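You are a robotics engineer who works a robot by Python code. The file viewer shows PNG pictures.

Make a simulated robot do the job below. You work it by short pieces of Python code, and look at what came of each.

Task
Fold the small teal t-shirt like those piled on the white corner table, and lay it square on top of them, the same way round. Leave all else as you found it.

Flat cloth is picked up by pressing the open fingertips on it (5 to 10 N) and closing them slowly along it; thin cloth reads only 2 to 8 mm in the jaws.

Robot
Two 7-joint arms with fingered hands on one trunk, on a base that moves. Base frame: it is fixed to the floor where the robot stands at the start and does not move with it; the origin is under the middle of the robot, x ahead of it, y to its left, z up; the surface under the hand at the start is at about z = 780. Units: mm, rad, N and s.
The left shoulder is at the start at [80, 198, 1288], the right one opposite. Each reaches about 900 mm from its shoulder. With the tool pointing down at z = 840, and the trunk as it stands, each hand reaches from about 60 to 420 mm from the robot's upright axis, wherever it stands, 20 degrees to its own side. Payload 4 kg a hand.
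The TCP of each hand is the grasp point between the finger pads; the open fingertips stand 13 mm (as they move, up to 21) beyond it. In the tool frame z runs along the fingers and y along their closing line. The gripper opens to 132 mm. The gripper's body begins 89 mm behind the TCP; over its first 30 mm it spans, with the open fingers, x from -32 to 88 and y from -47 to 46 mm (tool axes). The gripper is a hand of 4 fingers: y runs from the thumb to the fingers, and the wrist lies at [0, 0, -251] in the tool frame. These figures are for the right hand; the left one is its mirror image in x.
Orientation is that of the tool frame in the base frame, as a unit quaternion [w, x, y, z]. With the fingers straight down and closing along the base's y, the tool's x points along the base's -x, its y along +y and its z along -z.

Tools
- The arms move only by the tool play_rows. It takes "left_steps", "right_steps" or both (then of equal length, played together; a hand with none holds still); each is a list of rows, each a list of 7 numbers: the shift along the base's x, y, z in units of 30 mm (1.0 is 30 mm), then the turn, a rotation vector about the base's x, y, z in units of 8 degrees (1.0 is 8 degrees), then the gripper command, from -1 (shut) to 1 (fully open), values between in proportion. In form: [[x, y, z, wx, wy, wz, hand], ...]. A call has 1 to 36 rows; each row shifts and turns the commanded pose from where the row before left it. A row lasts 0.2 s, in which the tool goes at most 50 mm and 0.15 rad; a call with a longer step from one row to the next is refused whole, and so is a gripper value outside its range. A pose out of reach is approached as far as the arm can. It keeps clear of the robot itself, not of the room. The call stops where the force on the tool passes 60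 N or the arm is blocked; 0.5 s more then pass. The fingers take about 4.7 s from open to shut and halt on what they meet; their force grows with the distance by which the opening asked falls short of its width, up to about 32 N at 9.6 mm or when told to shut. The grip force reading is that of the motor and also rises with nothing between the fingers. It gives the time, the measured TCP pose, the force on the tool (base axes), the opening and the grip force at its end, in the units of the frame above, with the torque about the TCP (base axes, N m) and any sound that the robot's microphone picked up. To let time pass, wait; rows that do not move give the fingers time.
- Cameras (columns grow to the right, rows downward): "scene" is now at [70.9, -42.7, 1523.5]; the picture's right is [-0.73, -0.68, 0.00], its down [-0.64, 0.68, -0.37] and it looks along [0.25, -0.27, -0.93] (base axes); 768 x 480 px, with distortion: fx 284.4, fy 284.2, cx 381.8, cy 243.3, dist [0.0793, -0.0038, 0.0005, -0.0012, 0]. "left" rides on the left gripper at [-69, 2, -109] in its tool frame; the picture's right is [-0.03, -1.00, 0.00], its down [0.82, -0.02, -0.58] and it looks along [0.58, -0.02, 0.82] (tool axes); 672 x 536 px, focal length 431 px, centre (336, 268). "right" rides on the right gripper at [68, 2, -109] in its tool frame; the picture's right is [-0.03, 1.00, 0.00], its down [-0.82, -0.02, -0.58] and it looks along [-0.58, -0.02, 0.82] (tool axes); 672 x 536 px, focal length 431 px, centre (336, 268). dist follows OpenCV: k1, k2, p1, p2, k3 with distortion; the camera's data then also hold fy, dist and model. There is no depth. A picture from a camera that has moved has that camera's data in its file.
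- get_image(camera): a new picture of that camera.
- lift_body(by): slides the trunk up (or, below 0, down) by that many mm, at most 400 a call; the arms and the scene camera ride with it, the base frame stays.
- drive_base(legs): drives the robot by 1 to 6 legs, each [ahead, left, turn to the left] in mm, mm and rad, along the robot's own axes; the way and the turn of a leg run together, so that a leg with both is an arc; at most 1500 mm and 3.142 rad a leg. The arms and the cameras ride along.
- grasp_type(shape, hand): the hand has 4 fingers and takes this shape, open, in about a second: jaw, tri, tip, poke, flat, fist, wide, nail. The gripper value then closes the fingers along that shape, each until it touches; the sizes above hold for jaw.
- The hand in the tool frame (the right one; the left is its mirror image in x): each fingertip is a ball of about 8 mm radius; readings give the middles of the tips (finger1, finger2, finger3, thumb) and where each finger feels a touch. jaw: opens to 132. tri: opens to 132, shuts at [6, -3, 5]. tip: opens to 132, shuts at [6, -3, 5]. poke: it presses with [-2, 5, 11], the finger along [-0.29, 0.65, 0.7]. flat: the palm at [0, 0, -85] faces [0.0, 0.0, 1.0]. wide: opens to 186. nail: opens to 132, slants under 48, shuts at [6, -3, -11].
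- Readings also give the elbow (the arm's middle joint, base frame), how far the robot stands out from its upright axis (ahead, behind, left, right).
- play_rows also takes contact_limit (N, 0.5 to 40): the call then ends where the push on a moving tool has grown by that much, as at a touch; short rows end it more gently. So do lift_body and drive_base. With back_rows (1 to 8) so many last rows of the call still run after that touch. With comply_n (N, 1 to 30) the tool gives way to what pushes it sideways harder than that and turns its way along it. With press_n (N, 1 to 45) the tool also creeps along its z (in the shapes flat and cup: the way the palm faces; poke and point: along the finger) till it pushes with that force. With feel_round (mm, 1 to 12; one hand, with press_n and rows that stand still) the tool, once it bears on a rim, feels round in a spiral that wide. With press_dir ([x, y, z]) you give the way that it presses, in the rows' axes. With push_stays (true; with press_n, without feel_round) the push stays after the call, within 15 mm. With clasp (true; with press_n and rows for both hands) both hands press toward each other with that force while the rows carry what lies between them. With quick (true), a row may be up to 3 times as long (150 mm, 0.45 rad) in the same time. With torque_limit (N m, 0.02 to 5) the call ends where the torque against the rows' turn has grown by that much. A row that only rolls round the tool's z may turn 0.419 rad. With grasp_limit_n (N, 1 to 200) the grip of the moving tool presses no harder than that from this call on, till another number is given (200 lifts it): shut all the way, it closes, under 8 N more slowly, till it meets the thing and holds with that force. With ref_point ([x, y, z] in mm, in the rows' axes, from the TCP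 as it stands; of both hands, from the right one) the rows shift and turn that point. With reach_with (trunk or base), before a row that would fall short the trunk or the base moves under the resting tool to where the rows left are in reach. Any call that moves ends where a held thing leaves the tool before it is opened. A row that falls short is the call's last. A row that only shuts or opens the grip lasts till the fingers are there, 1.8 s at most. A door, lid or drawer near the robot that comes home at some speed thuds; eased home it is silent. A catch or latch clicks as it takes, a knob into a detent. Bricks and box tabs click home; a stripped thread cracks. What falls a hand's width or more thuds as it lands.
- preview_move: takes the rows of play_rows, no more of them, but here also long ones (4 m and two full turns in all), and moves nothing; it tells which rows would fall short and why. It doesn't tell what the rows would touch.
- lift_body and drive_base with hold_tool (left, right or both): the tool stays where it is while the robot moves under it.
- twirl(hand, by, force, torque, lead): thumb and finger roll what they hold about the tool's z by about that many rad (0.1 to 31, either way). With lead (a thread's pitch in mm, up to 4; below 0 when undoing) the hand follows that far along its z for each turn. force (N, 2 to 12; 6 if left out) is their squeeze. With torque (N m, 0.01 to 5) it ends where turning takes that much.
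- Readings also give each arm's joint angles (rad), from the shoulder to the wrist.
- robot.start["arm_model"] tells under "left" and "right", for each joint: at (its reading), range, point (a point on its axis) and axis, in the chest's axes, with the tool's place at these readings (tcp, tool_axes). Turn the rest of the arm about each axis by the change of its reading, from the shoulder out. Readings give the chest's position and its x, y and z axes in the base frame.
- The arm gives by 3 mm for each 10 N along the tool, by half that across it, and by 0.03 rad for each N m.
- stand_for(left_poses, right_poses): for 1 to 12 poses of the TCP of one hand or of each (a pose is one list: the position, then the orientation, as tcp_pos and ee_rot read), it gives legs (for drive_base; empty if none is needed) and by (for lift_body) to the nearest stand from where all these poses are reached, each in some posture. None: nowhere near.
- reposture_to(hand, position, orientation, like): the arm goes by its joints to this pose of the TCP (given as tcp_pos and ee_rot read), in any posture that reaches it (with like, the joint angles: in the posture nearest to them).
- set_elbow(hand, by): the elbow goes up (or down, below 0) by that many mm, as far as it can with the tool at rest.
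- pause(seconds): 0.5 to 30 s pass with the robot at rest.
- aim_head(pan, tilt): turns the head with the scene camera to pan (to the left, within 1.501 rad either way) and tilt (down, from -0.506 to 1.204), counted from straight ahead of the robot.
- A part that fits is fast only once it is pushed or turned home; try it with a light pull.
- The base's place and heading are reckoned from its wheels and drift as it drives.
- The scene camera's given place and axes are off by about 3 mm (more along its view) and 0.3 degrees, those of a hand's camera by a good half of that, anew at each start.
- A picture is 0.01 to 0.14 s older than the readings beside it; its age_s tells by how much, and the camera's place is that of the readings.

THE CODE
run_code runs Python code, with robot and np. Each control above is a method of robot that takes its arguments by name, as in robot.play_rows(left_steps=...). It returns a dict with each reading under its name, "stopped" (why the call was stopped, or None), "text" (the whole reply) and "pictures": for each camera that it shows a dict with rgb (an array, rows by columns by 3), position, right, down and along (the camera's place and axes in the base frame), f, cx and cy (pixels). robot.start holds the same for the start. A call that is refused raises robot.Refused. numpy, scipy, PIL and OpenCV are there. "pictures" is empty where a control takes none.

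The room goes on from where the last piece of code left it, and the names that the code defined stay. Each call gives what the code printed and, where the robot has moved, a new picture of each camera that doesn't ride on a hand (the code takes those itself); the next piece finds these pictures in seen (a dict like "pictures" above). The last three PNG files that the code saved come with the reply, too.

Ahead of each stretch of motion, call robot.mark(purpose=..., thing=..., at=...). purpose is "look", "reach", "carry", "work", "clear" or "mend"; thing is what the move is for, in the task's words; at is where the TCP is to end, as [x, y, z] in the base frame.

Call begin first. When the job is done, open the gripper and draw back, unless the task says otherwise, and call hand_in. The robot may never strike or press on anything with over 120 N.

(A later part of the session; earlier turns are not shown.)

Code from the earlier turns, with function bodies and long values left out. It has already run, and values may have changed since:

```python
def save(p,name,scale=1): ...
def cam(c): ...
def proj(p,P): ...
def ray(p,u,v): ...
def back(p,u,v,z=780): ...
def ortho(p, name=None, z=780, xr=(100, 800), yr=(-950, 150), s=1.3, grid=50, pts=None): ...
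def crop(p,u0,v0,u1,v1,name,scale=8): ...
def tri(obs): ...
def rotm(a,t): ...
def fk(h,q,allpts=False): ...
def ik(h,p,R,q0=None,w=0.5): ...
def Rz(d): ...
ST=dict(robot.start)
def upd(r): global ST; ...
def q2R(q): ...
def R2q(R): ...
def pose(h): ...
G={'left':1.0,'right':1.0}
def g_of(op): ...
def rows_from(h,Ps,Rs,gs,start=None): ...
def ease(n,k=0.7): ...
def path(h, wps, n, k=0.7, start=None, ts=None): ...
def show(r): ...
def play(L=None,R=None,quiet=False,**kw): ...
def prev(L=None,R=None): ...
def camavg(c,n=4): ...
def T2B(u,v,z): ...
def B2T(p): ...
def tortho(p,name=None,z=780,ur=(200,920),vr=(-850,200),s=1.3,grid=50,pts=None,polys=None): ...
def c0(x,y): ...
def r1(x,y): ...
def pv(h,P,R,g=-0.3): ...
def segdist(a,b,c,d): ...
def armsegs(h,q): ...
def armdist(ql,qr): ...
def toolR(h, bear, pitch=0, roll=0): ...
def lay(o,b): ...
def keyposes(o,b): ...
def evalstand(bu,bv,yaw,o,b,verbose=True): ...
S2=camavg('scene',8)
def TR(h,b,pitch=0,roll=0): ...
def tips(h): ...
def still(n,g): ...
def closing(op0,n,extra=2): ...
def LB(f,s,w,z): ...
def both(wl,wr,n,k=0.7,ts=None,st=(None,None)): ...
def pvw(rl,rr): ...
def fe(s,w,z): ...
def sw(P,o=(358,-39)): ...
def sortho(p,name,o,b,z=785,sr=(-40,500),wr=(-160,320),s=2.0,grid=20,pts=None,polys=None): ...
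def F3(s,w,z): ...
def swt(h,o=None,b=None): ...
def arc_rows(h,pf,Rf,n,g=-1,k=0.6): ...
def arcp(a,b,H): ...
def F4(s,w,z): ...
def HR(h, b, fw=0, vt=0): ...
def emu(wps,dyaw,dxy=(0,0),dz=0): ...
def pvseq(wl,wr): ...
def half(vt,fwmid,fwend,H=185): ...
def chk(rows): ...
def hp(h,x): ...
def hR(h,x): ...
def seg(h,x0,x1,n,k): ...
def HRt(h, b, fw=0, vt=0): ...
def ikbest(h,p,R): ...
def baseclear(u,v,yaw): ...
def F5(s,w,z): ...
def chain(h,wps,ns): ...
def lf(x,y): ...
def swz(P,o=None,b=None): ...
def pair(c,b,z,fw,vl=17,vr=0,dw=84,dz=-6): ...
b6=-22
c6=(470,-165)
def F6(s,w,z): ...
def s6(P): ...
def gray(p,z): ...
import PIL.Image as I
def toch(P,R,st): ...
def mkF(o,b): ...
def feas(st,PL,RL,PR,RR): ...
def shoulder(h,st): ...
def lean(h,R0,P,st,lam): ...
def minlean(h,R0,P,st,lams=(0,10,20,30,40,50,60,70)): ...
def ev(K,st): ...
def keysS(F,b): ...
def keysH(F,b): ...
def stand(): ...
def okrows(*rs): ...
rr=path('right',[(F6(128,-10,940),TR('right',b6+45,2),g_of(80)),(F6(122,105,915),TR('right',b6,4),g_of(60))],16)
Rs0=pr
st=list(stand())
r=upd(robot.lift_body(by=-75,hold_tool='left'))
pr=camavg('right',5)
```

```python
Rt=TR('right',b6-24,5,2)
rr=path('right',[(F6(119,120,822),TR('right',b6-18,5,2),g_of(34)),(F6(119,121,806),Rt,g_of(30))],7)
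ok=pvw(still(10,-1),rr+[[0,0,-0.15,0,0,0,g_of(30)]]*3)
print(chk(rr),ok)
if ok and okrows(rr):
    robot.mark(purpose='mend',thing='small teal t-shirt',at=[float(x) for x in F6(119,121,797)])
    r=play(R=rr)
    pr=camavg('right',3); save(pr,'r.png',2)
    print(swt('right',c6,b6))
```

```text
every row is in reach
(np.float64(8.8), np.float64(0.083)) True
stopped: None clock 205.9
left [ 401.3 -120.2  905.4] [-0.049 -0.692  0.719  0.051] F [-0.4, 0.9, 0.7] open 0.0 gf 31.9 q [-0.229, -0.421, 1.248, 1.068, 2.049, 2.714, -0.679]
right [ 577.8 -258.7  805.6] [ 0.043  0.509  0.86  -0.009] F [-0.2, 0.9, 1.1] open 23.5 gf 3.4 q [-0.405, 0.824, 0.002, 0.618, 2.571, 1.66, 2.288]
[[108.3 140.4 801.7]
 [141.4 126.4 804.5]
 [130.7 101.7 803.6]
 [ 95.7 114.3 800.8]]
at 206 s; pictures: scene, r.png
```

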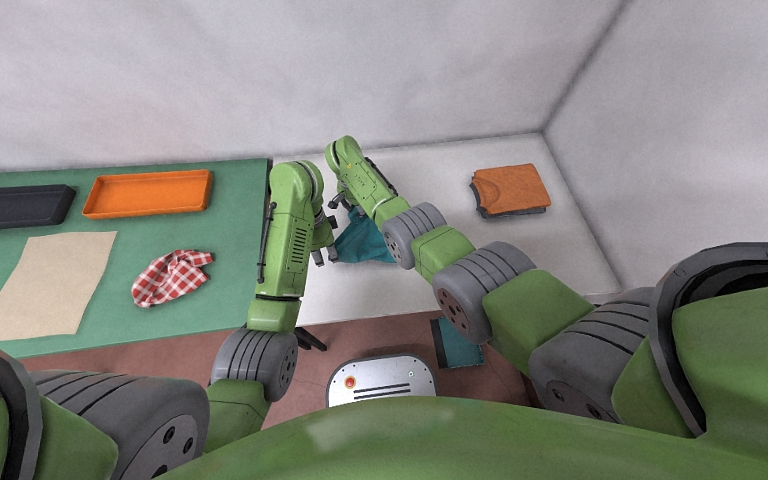

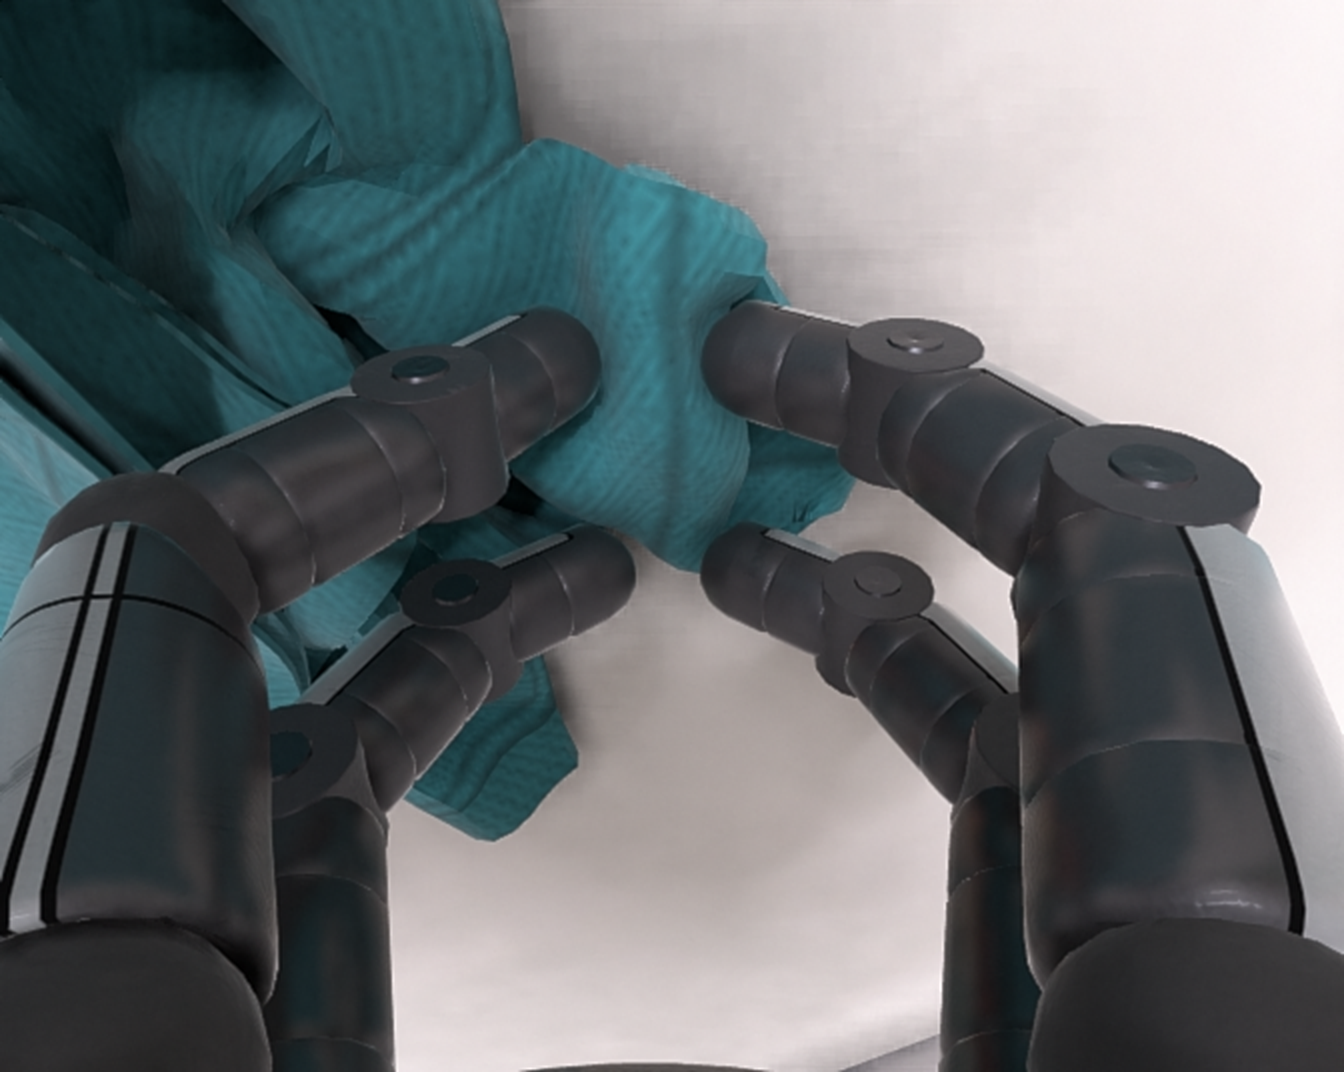

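```python
tortho(S2,'o0.png',z=783,ur=(280,880),vr=(-500,200),s=1.6)
pr=camavg('right',5); crop(pr,100,30,480,330,'r.png',3)
print(ST['right_fingertips'],ST['right_opening'],G,g_of(30))
crop(Rs0,180,0,420,240,'r1.png',5)
```

```text
[[17.6, 13.1, 2.8], [-18.4, 13.8, 3.0], [-18.6, -13.1, 3.2], [18.6, -15.9, 2.8]] 23.5 {'left': -1.0, 'right': -0.5454545454545454} -0.5454545454545454
at 206 s; pictures: o0.png, r.png, r1.png
```

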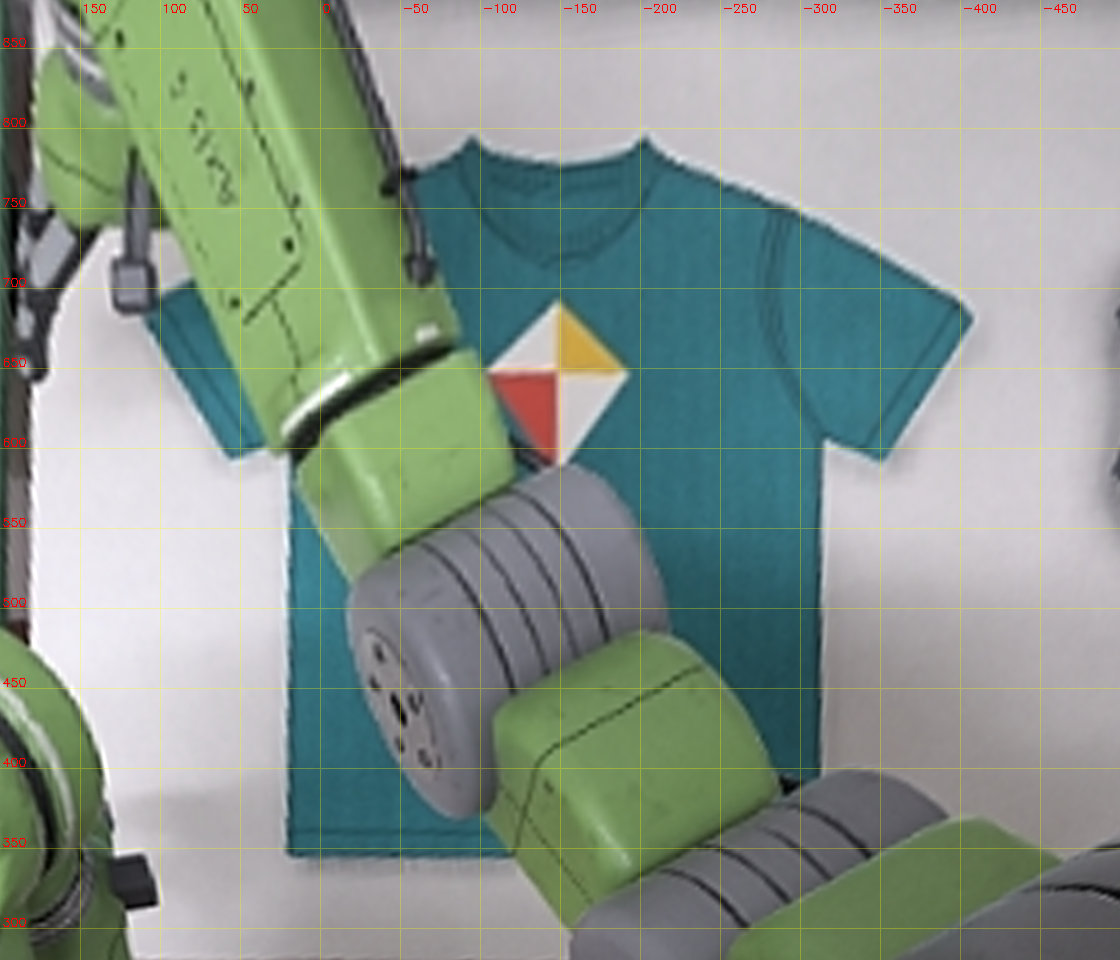

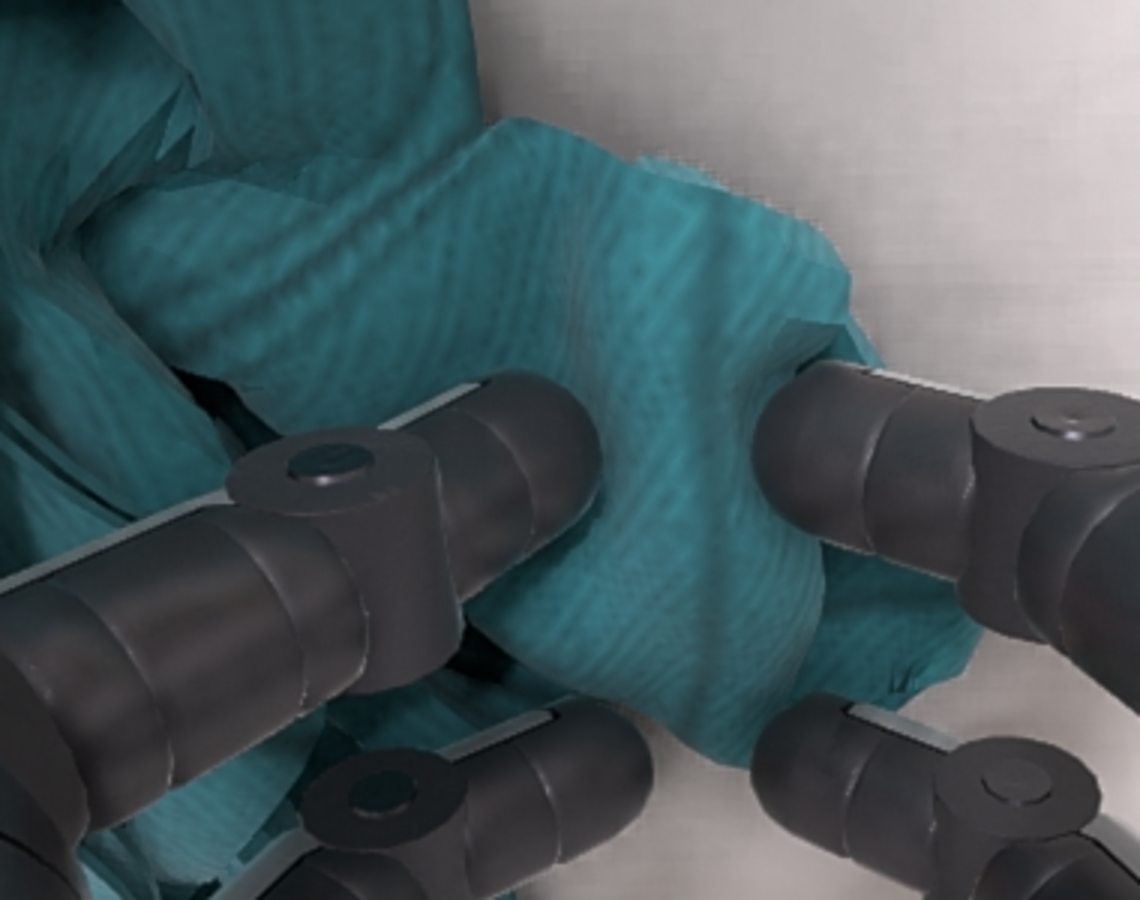

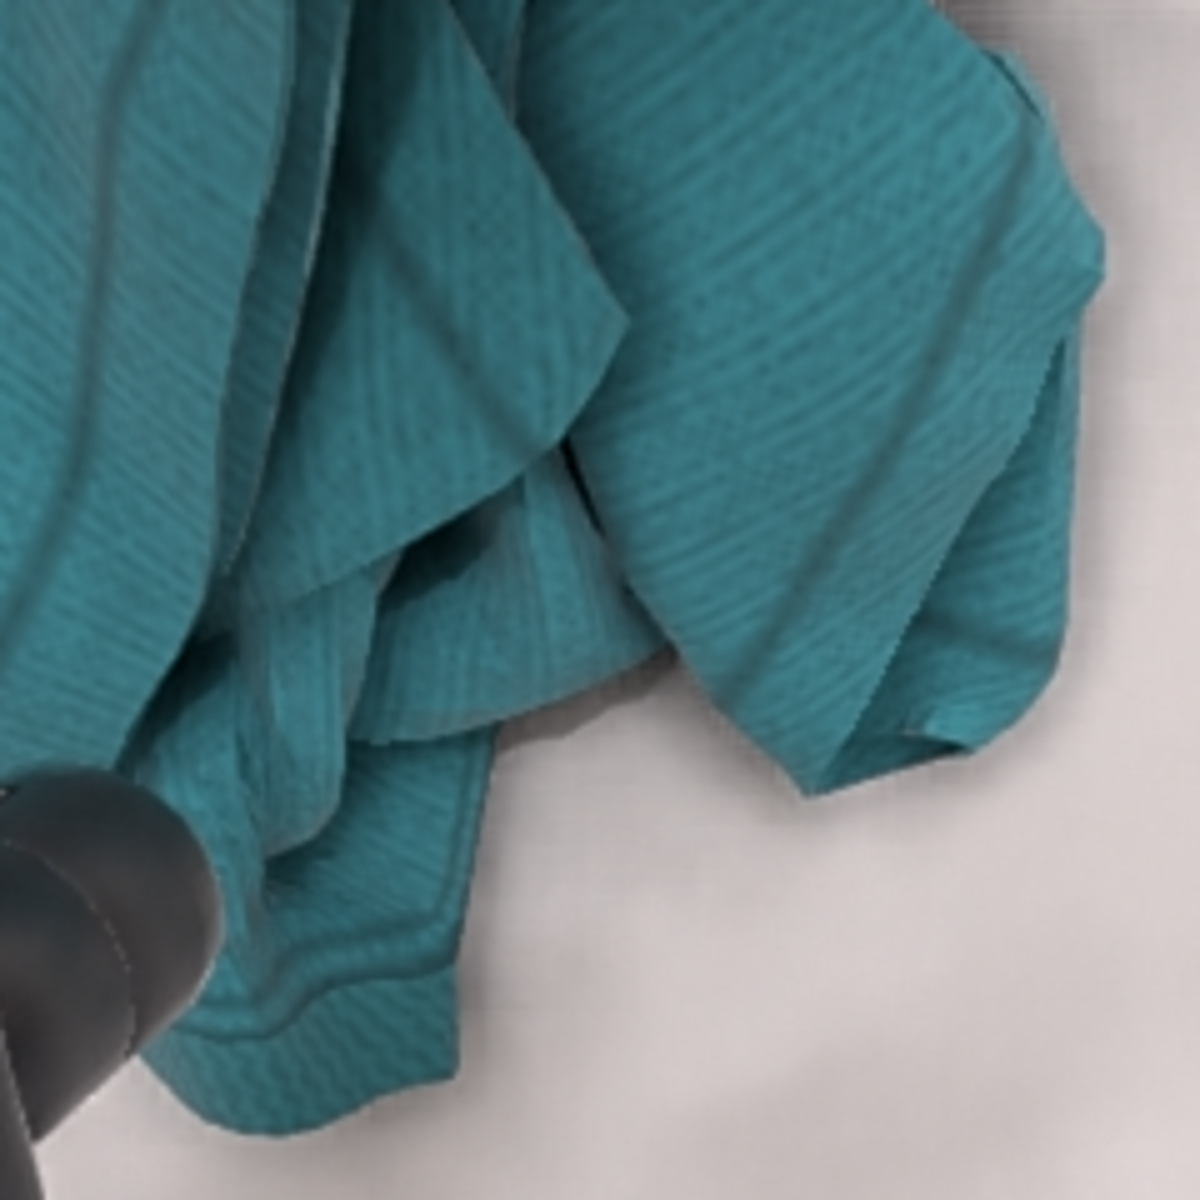

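```python
r=play(R=still(8,g_of(34)),press_n=8)
if not r['stopped']:
    r=play(R=closing(34,7),press_n=8)
print(swt('right',c6,b6),ST['right_opening'])
pr=camavg('right',3); save(pr,'r.png',2)
```

```text
stopped: None clock 208.5
left [ 400.9 -120.1  905.5] [-0.049 -0.692  0.719  0.051] F [-0.3, 1.0, 0.6] open 0.0 gf 31.5 q [-0.227, -0.417, 1.244, 1.066, 2.049, 2.714, -0.679]
right [ 579.3 -259.   800.5] [ 0.042  0.509  0.86  -0.008] F [0.0, -0.1, 7.5] open 22.8 gf 0.9 q [-0.401, 0.874, -0.038, 0.562, 2.597, 1.602, 2.311]
stopped: None clock 211.5
left [ 400.6 -120.2  905.8] [-0.048 -0.692  0.719  0.05 ] F [0.3, 0.6, 0.5] open 0.0 gf 31.9 q [-0.227, -0.419, 1.246, 1.066, 2.049, 2.714, -0.679]
right [ 579.6 -259.1  798. ] [ 0.043  0.508  0.86  -0.008] F [-1.3, 0.8, 8.1] open 11.9 gf 32.1 q [-0.401, 0.887, -0.049, 0.548, 2.606, 1.583, 2.32]
[[107.3 134.7 794.5]
 [138.8 119.  798.2]
 [134.9 110.5 798. ]
 [100.2 121.6 794.2]] 11.9
at 212 s; pictures: scene, r.png
```

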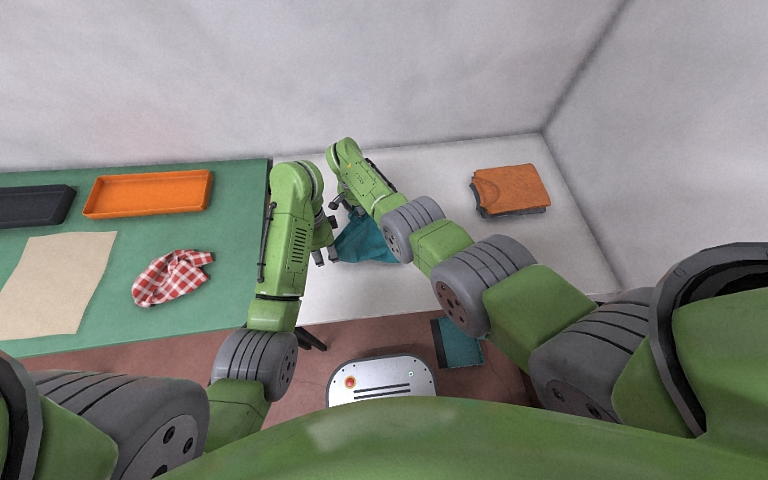

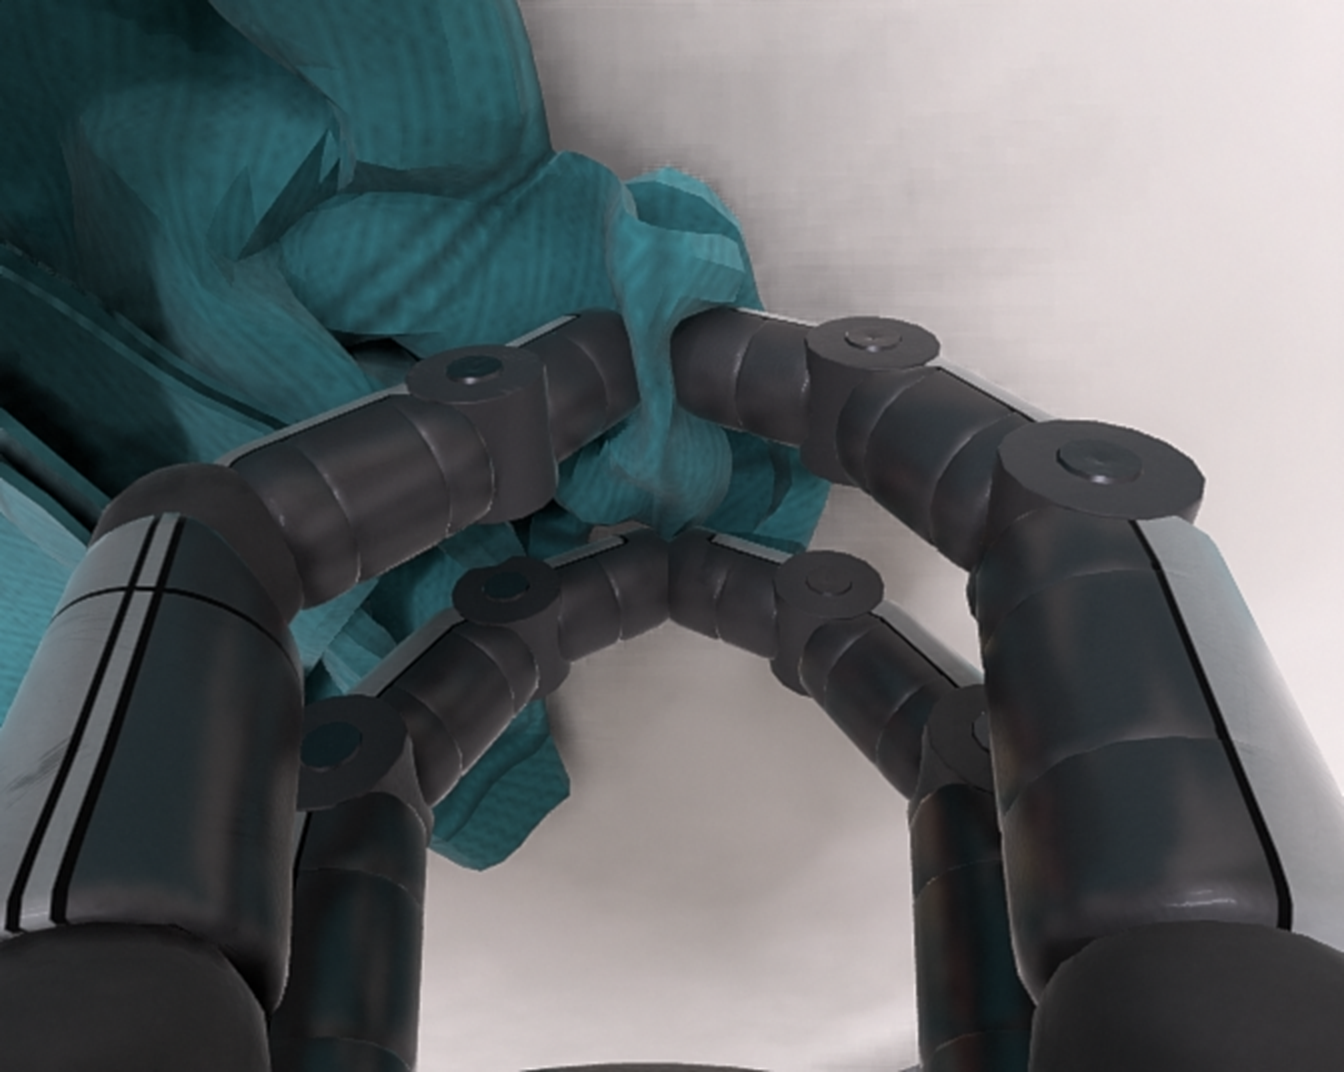

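```python
OFF={'left':np.array([18,0,4.]),'right':np.array([18,0,4.])}
def gp(h): p_,R_=pose(h); return p_+R_@OFF[h]
def W(h,P,R,g=-1): return (np.array(P)-R@OFF[h],R,g)
print(B2T(gp('left')),B2T(gp('right')),np.linalg.norm(gp('left')-gp('right')))
stH=tuple(list(stand()[:3])+[1415])
for o,b in [((440,-20),-45),((450,-10),-50)]:
    F=mkF(o,b); print(o,b)
    K=[('hang-200',F(35,-220,1240),HR('left',b-45),F(312,-200,1270),TR('right',b)),
       ('hang-260',F(45,-285,1240),HR('left',b-45),F(322,-260,1265),TR('right',b)),
       ('hang-260b',F(20,-260,1215),HR('left',b-45),F(297,-260,1265),TR('right',b)),
       ('touch',F(15,-166,1110),HR('left',b-45),F(290,-166,1165),TR('right',b)),
       ('fold',F(8,88,855),HR('left',b-45),F(283,88,915),TR('right',b)),
       ('fin',F(8,18,805),HR('left',b-45),F(283,-41,810),TR('right',b))]
    ev(K,stH)
```

```text
[421.66231905 -27.88805865 901.83524183] [615.26017528 -84.24315892 792.53710119] 229.35150055725344
(440, -20) -45
  hang-200 lean 40 30 dist 190 rad 321 584 [-0.89 -1.66] [0.17 0.92]
  hang-260 lean 30 40 dist 159 rad 304 579 [-1.06 -1.75] [0.3  0.79]
  hang-260b lean 30 40 dist 178 rad 289 554 [-1.01 -1.63] [0.27 0.82]
  touch  lean 10 10 dist 196 rad 335 575 [-0.74 -1.97] [0.08 1.01]
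  fold   lean 0 20 dist 239 rad 529 703 [-0.12 -2.08] [-0.23  2.19]
  fin    lean 0 0 dist 256 rad 469 626 [-0.26 -1.88] [-0.11  2.05]
(450, -10) -50
  hang-200 lean 40 40 dist 212 rad 310 563 [-0.87 -1.78] [0.17 1.01]
  hang-260 lean 40 40 dist 187 rad 284 553 [-1.05 -1.61] [0.3  0.88]
  hang-260b lean 30 40 dist 196 rad 275 529 [-0.98 -1.75] [0.26 0.92]
  touch  lean 10 20 dist 212 rad 332 556 [-0.7  -2.11] [0.07 1.11]
  fold   lean 0 10 dist 254 rad 544 701 [-0.11 -2.17] [-0.22  2.26]
  fin    lean 0 0 dist 263 rad 481 616 [-0.23 -1.99] [-0.1  2.1]
at 212 s; pictures: none, as the robot has not moved
```

```python
o7=(445,-20); b7=-47; F7=mkF(o7,b7)
def LW(h,P,R0,lam,st=None,g=-1): return W(h,P,lean(h,R0,P,stH if st is None else st,lam),g)
wl=[LW('left',T2B(385,-85,1100),HR('left',-35),14),LW('left',F7(35,-215,1245),HR('left',b7-40),40)]
wr=[LW('right',T2B(595,-240,1085),TR('right',b7),18),LW('right',F7(312,-195,1275),TR('right',b7),40)]
robot.mark(purpose='mend',thing='small teal t-shirt',at=[float(x) for x in wr[-1][0]])
r=upd(robot.lift_body(by=80)); show(r); print(stand())
rl,rr=both(wl,wr,26,0.6,ts=[0,0.5,1.])
print(chk(rl),chk(rr))
if not r['stopped'] and okrows(rl,rr) and pvw(rl,rr):
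    r=play(rl,rr)
print(stand())
pr=camavg('right',3); pl=camavg('left',3)
I.fromarray(np.hstack([pl['rgb'],pr['rgb']]).astype(np.uint8)).save('hands.png')
p=camavg('scene',4); save(p,'sc.png',2)
```

```text
stopped: None clock 213.1
left [ 400.8 -120.2  984.9] [-0.049 -0.692  0.719  0.051] F [0.1, 1.0, -0.4] open 0.0 gf 32.3 q [-0.229, -0.426, 1.255, 1.065, 2.051, 2.71, -0.675]
right [ 579.2 -259.3  874.2] [ 0.044  0.509  0.86  -0.009] F [-0.8, 1.1, -0.8] open 11.6 gf 32.3 q [-0.403, 0.874, -0.042, 0.553, 2.604, 1.581, 2.323]
(-0.06901088752214482, -113.4387730782443, 0.2885057675724312, 1412.1)
(np.float64(18.7), np.float64(0.102)) (np.float64(26.5), np.float64(0.042))
every row is in reach
stopped: None clock 219.5
left [ 265.5 -267.2 1255.9] [ 0.176  0.1    0.934 -0.295] F [0.5, -0.9, -0.1] open 0.0 gf 32.4 q [-0.805, -0.766, 1.536, 1.876, 2.176, 2.536, -1.695]
right [ 398.1 -517.2 1288.1] [0.338 0.486 0.805 0.04 ] F [1.3, -0.1, -1.3] open 11.9 gf 31.9 q [0.199, -0.182, 1.328, 1.611, 1.871, 2.864, 0.915]
(-0.06901088752214482, -113.4387730782443, 0.2885057675724312, 1413.3)
at 220 s; pictures: scene, hands.png, sc.png
```

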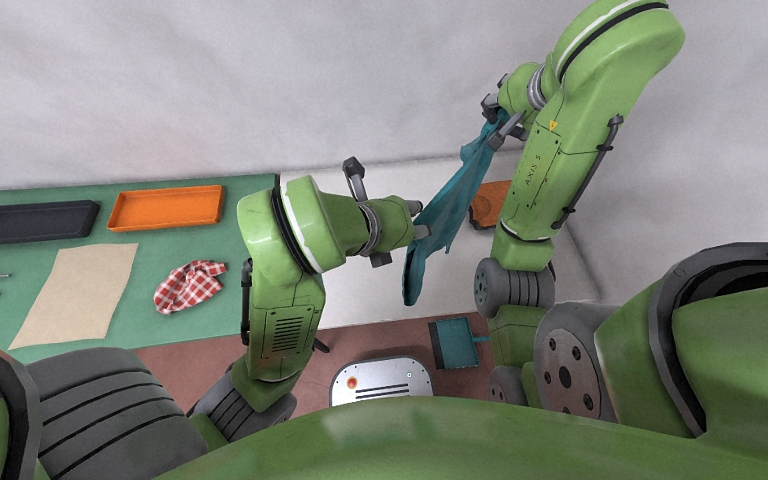

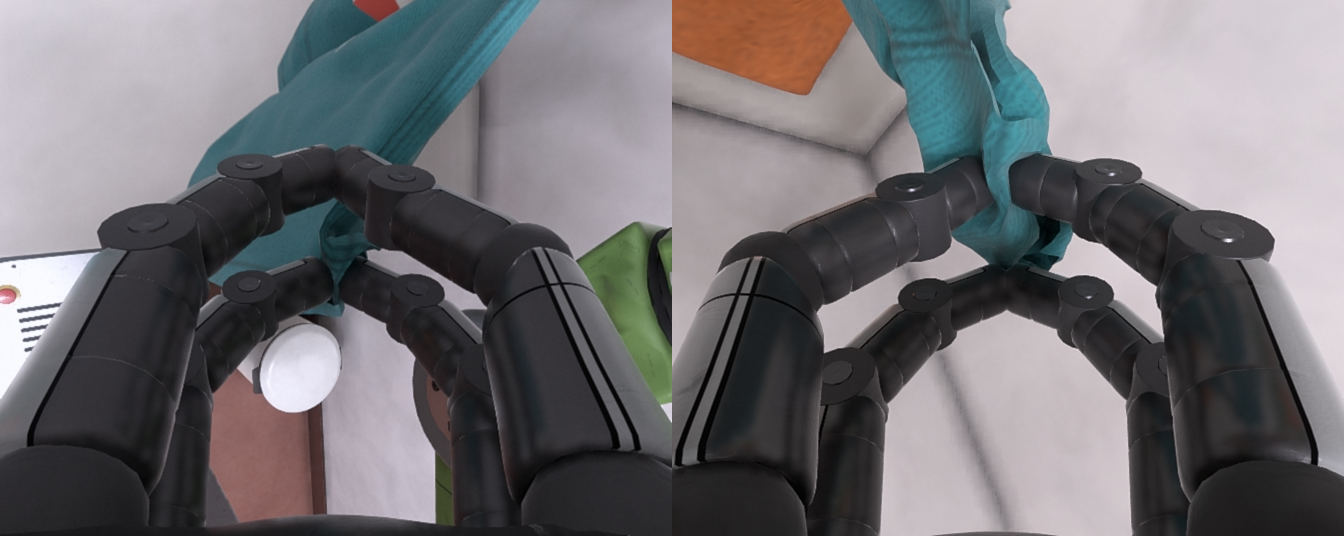

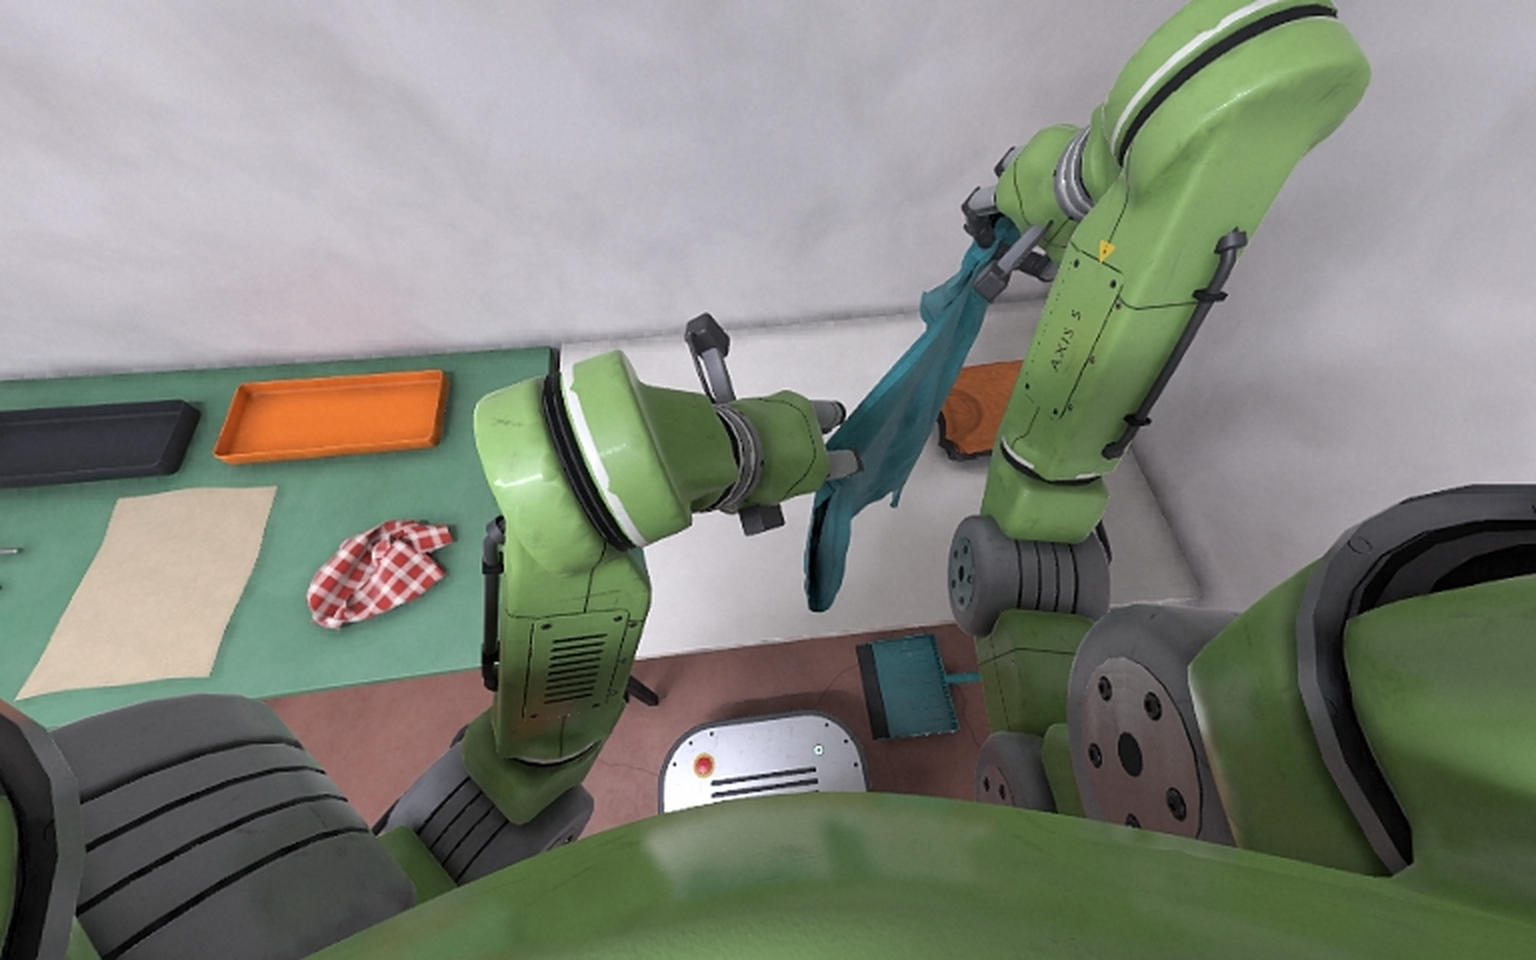

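```python
p=camavg('scene',10); crop(p,380,90,530,320,'c1.png',5)
pl=camavg('left',4); crop(pl,150,0,600,330,'c2.png',3)
print(swz(gp('left'),o7,b7),swz(gp('right'),o7,b7), swz(p['position'],o7,b7))
# overlay of the flat outline, hung rigidly from the two grips
OUT=np.array([(0,166),(260,166),(247,204),(335,260),(405,140),(440,54),(425,0),(440,-54),(405,-140),(335,-260),(247,-204),(260,-166),(0,-166),(0,166)],float)
a,b_=gp('left'),gp('right'); A,Bq=np.array([8,158.]),np.array([283,217.])
e1=(b_-a)/np.linalg.norm(b_-a); e2=np.array([0,0,1.])-e1*e1[2]; e2/=np.linalg.norm(e2)
f1=(Bq-A)/np.linalg.norm(Bq-A); f2=np.array([-f1[1],f1[0]])
P3=[a+e1*((q-A)@f1)+e2*((q-A)@f2) for q in OUT]
print(np.round([swz(x,o7,b7) for x in P3]))
import cv2
im=cv2.resize(np.array(p['rgb']).astype(np.uint8)[60:330,370:560],None,fx=4,fy=4,interpolation=cv2.INTER_CUBIC)
px=np.array([np.ravel(proj(p,x))[:2] for x in P3]); px=((px-[370,60]+0.5)*4).astype(int)
for i in range(len(px)-1): cv2.line(im,tuple(map(int,px[i])),tuple(map(int,px[i+1])),(255,255,0),1)
I.fromarray(im).save('c0.png')
```

```text
[  35. -215. 1246.] [ 311. -196. 1276.] [-164. -326. 1654.]
[[  28. -216. 1255.]
 [ 286. -198. 1228.]
 [ 277. -199. 1267.]
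 [ 370. -192. 1314.]
 [ 428. -188. 1187.]
 [ 453. -186. 1098.]
 [ 433. -188. 1046.]
 [ 442. -187.  991.]
 [ 399. -190.  909.]
 [ 317. -196.  796.]
 [ 235. -201.  861.]
 [ 252. -200.  898.]
 [  -6. -218.  924.]
 [  28. -216. 1255.]]
at 221 s; pictures: c1.png, c2.png, c0.png
```

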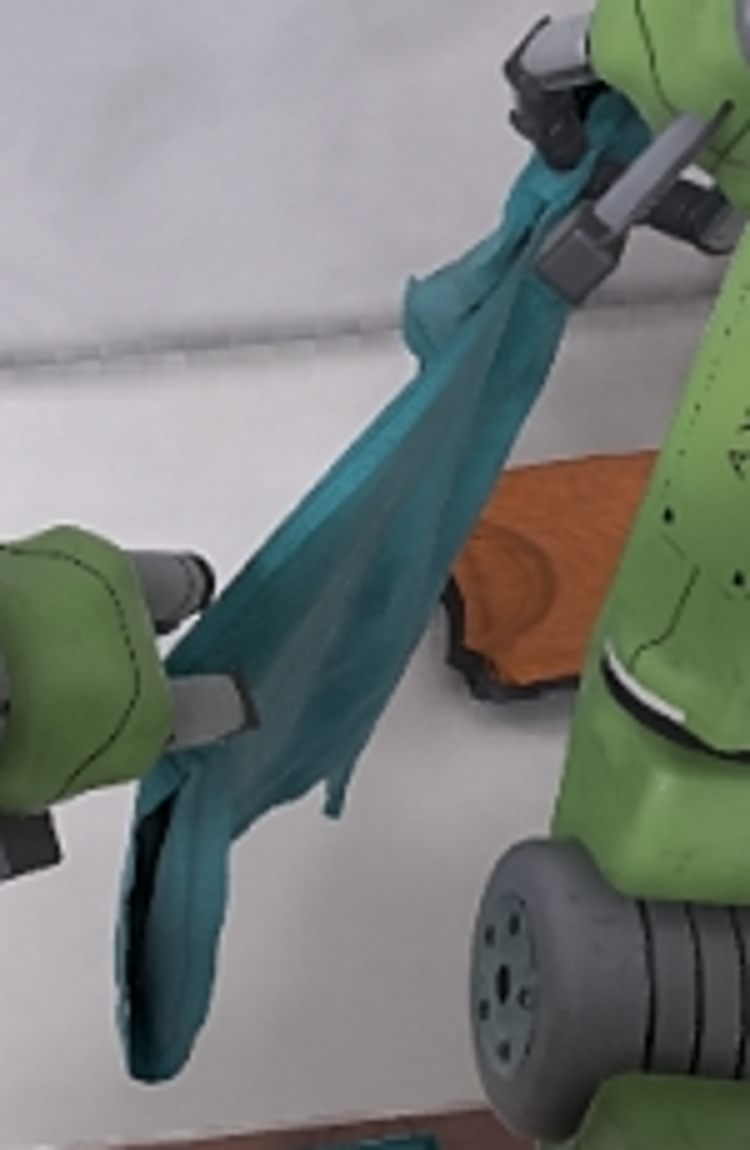

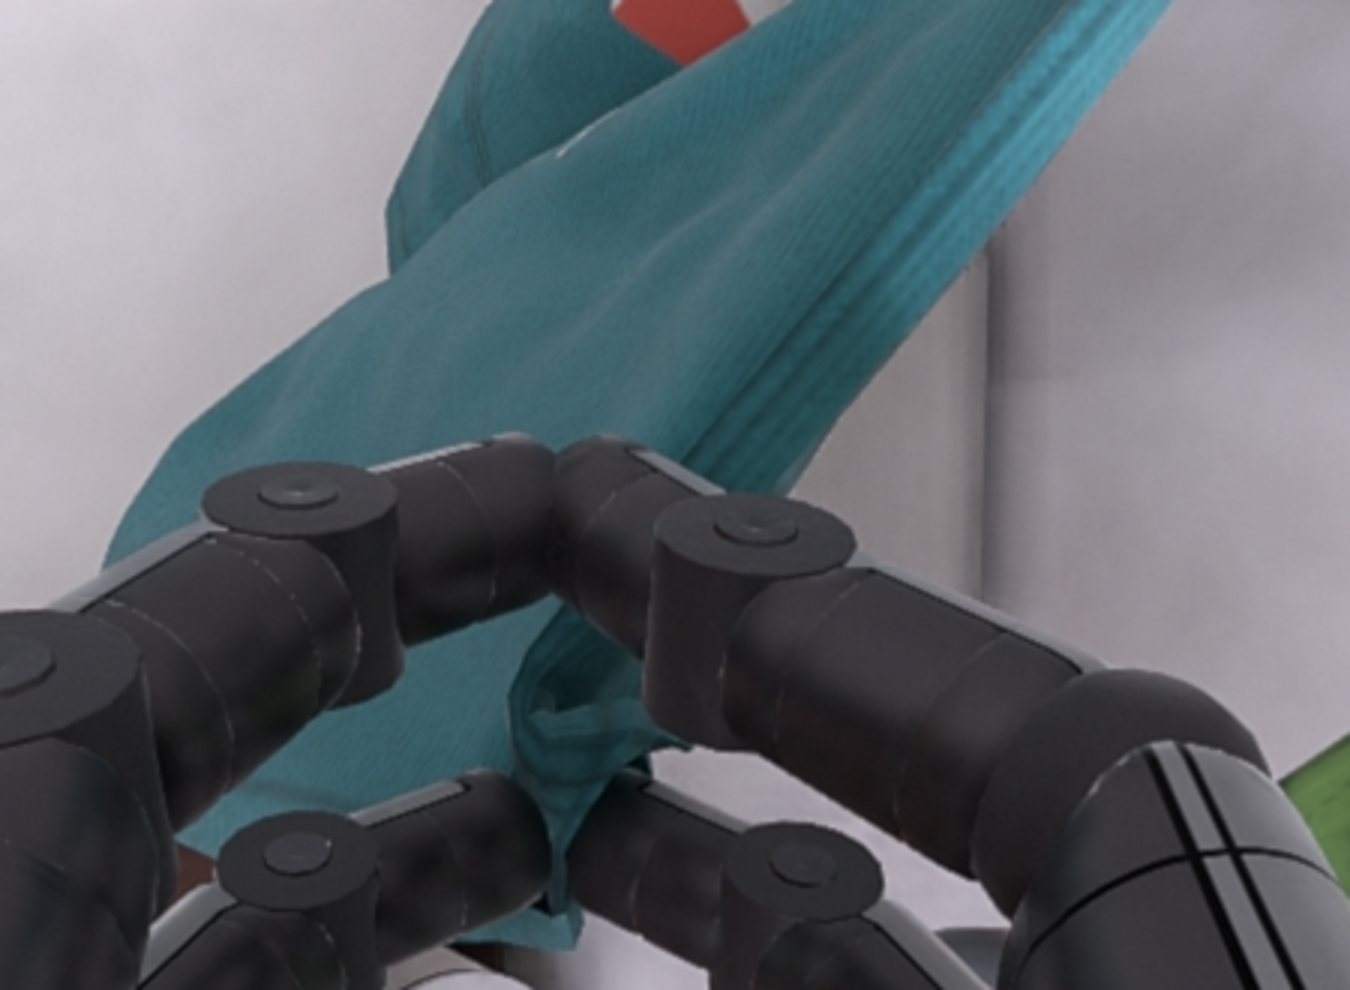

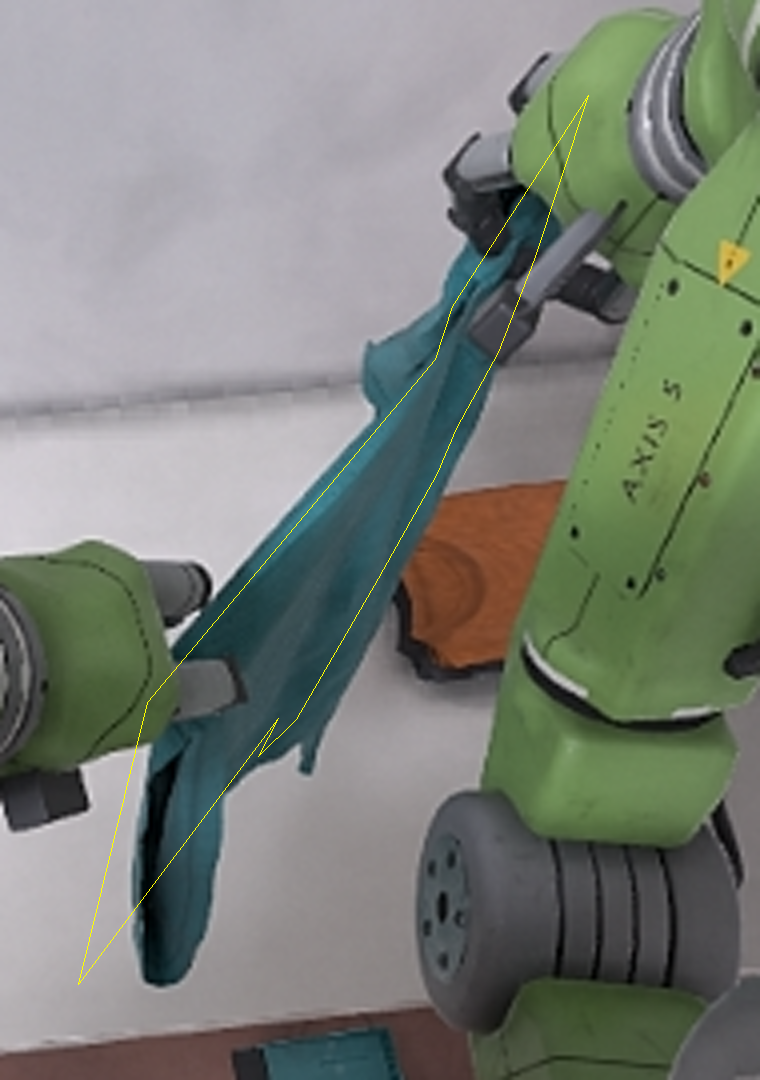

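```python
stH=stand()
Lw=[(F7(62,-262,1255),b7-40,40),(F7(66,-258,1222),b7-40,36),(F7(40,-135,1095),b7-40,20),(F7(18,-10,975),b7-40,6)]
Rw=[(F7(340,-243,1292),b7,47),(F7(343,-243,1262),b7,44),(F7(316,-125,1140),b7,30),(F7(293,-5,1025),b7,22)]
wl=[LW('left',P,HR('left',b),l) for P,b,l in Lw]; wr=[LW('right',P,TR('right',b),l) for P,b,l in Rw]
for a,b_ in zip(wl,wr):
    e,qs,d=feas(stH,a[0],a[1],b_[0],b_[1]); print(np.round(e,1),round(d),np.round(qs[0],2),np.round(qs[1],2))
rl,rr=both(wl,wr,34,0.35,ts=[0,0.2,0.3,0.65,1.])
print(chk(rl),chk(rr),pvw(rl,rr))
```

```text
[0. 0.] 195 [-0.93 -0.6   1.54  1.7   2.17  2.54 -1.58] [ 0.33 -0.1   1.14  1.83  1.9   2.83  0.82]
[0. 0.] 190 [-0.92 -0.59  1.49  1.67  2.18  2.52 -1.58] [ 0.33 -0.08  1.03  1.87  1.9   2.83  0.82]
[0. 0.] 216 [-0.62 -0.64  1.36  1.52  2.22  2.44 -1.84] [0.09 0.15 0.57 1.78 2.09 2.6  1.25]
[0. 0.] 242 [-0.31 -0.37  1.14  1.13  2.32  2.27 -2.03] [-0.09  0.32  0.42  1.31  2.46  2.06  1.8 ]
every row is in reach
(np.float64(20.6), np.float64(0.032)) (np.float64(20.6), np.float64(0.029)) True
at 221 s; pictures: scene
```

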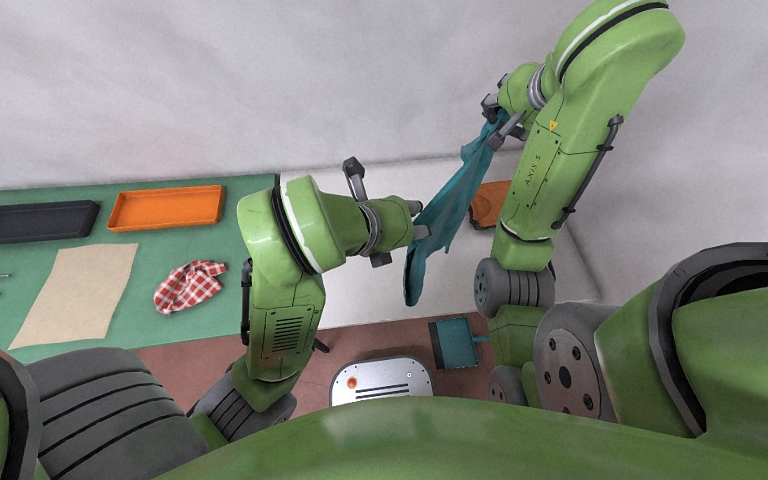

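```python
robot.mark(purpose='mend',thing='small teal t-shirt',at=[float(x) for x in wr[-1][0]])
r=play(rl,rr)
print(stand(),swz(gp('left'),o7,b7),swz(gp('right'),o7,b7))
def look(o,b,sr=(-60,520),wr=(-320,300),z=785,s=1.7):
    global p,pl,pr
    pr=camavg('right',3); pl=camavg('left',3)
    I.fromarray(np.hstack([pl['rgb'],pr['rgb']]).astype(np.uint8)).save('hands.png')
    p=camavg('scene',8); sortho(p,'so.png',o,b,z=z,sr=sr,wr=wr,s=s,grid=40)
look(o7,b7)
```

```text
stopped: None clock 228.8
left [ 440.6 -160.4  980.5] [ 0.046  0.107  0.993 -0.025] F [-0.5, -0.9, -0.3] open 0.0 gf 32.3 q [-0.305, -0.384, 1.136, 1.169, 2.313, 2.286, -2.046]
right [ 562.1 -414.7 1032.7] [0.179 0.509 0.839 0.075] F [-0.6, -0.7, -0.6] open 11.9 gf 31.6 q [-0.103, 0.342, 0.354, 1.381, 2.442, 2.077, 1.796]
(-0.06901088752214482, -113.4387730782443, 0.2885057675724312, 1414.2) [ 18. -10. 975.] [ 294.   -5. 1025.]
at 230 s; pictures: scene, hands.png, so.png
```

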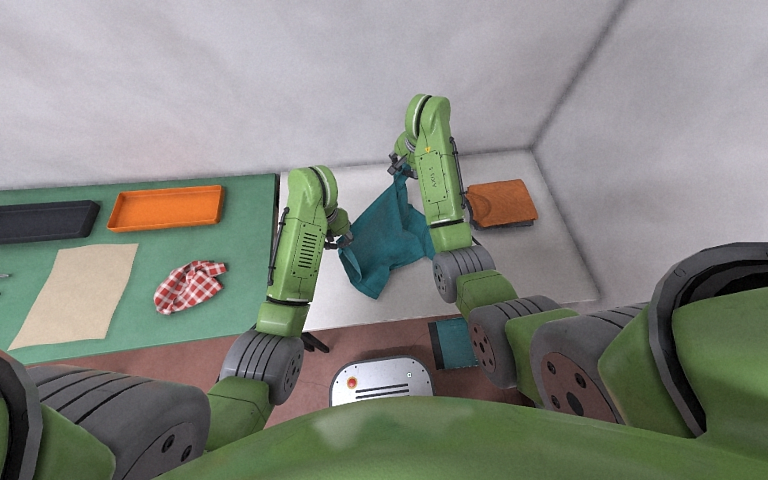

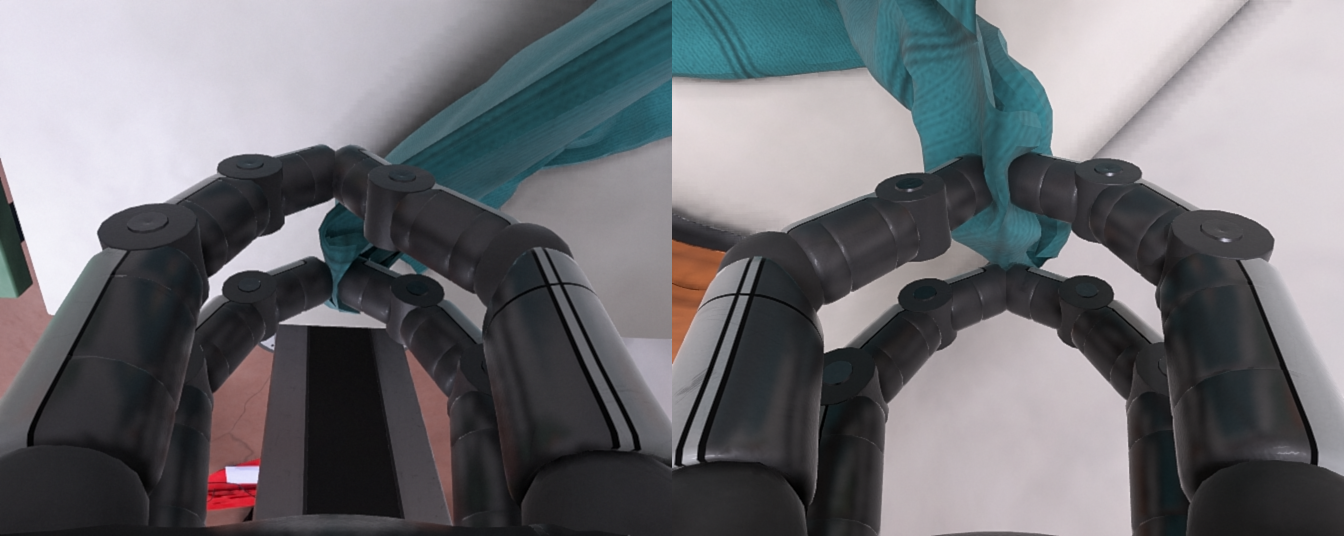

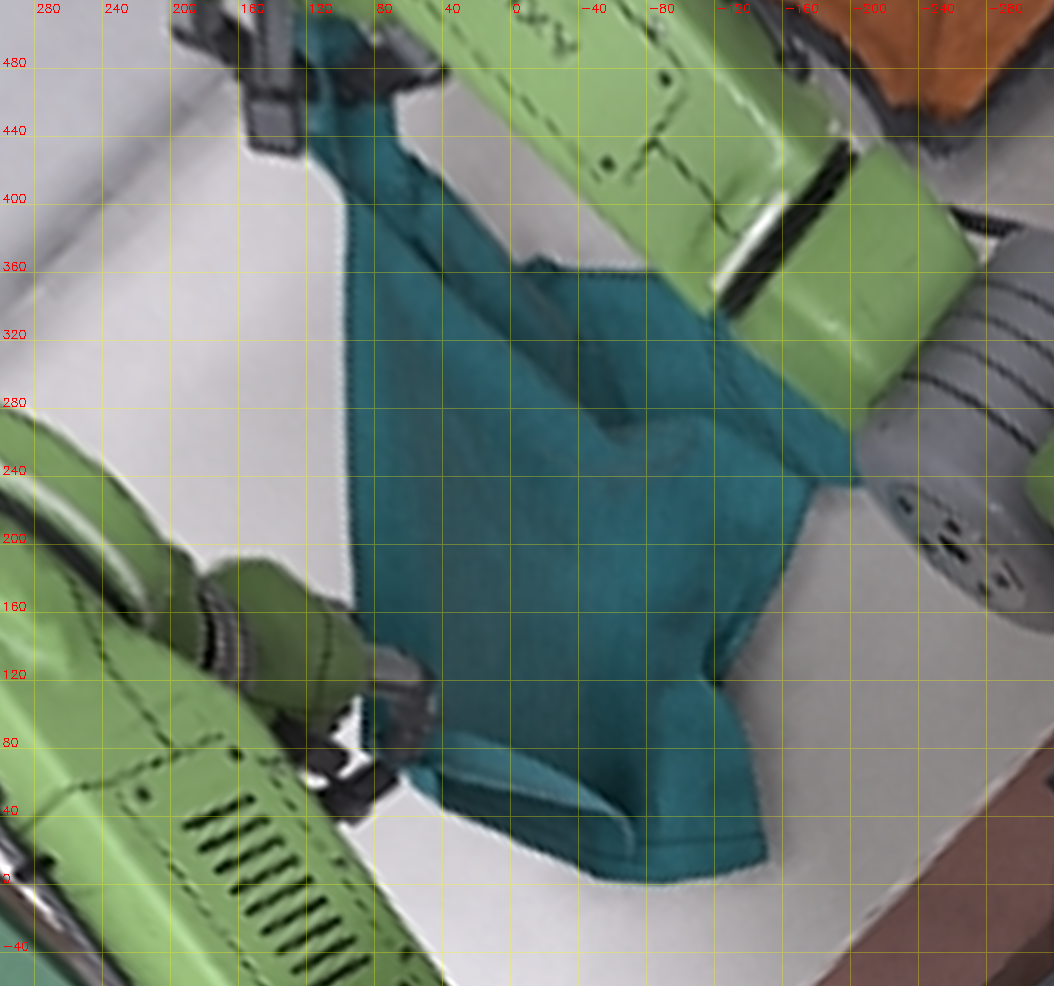

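```python
p=camavg('scene',12); crop(p,325,150,455,310,'c1.png',7)
pr=camavg('right',4); crop(pr,0,0,450,300,'c2.png',3)
for z in (0,100): print(B2T(back(pl,235,470,z)),B2T(back(pl,210,510,z)))
```

```text
[-1033.4651576    209.27778792     0.        ] [-1301.27074005   324.55665977     0.        ]
[-891.1987747   187.51589992  100.        ] [-1134.56062015   292.27278638   100.        ]
at 234 s; pictures: c1.png, c2.png
```

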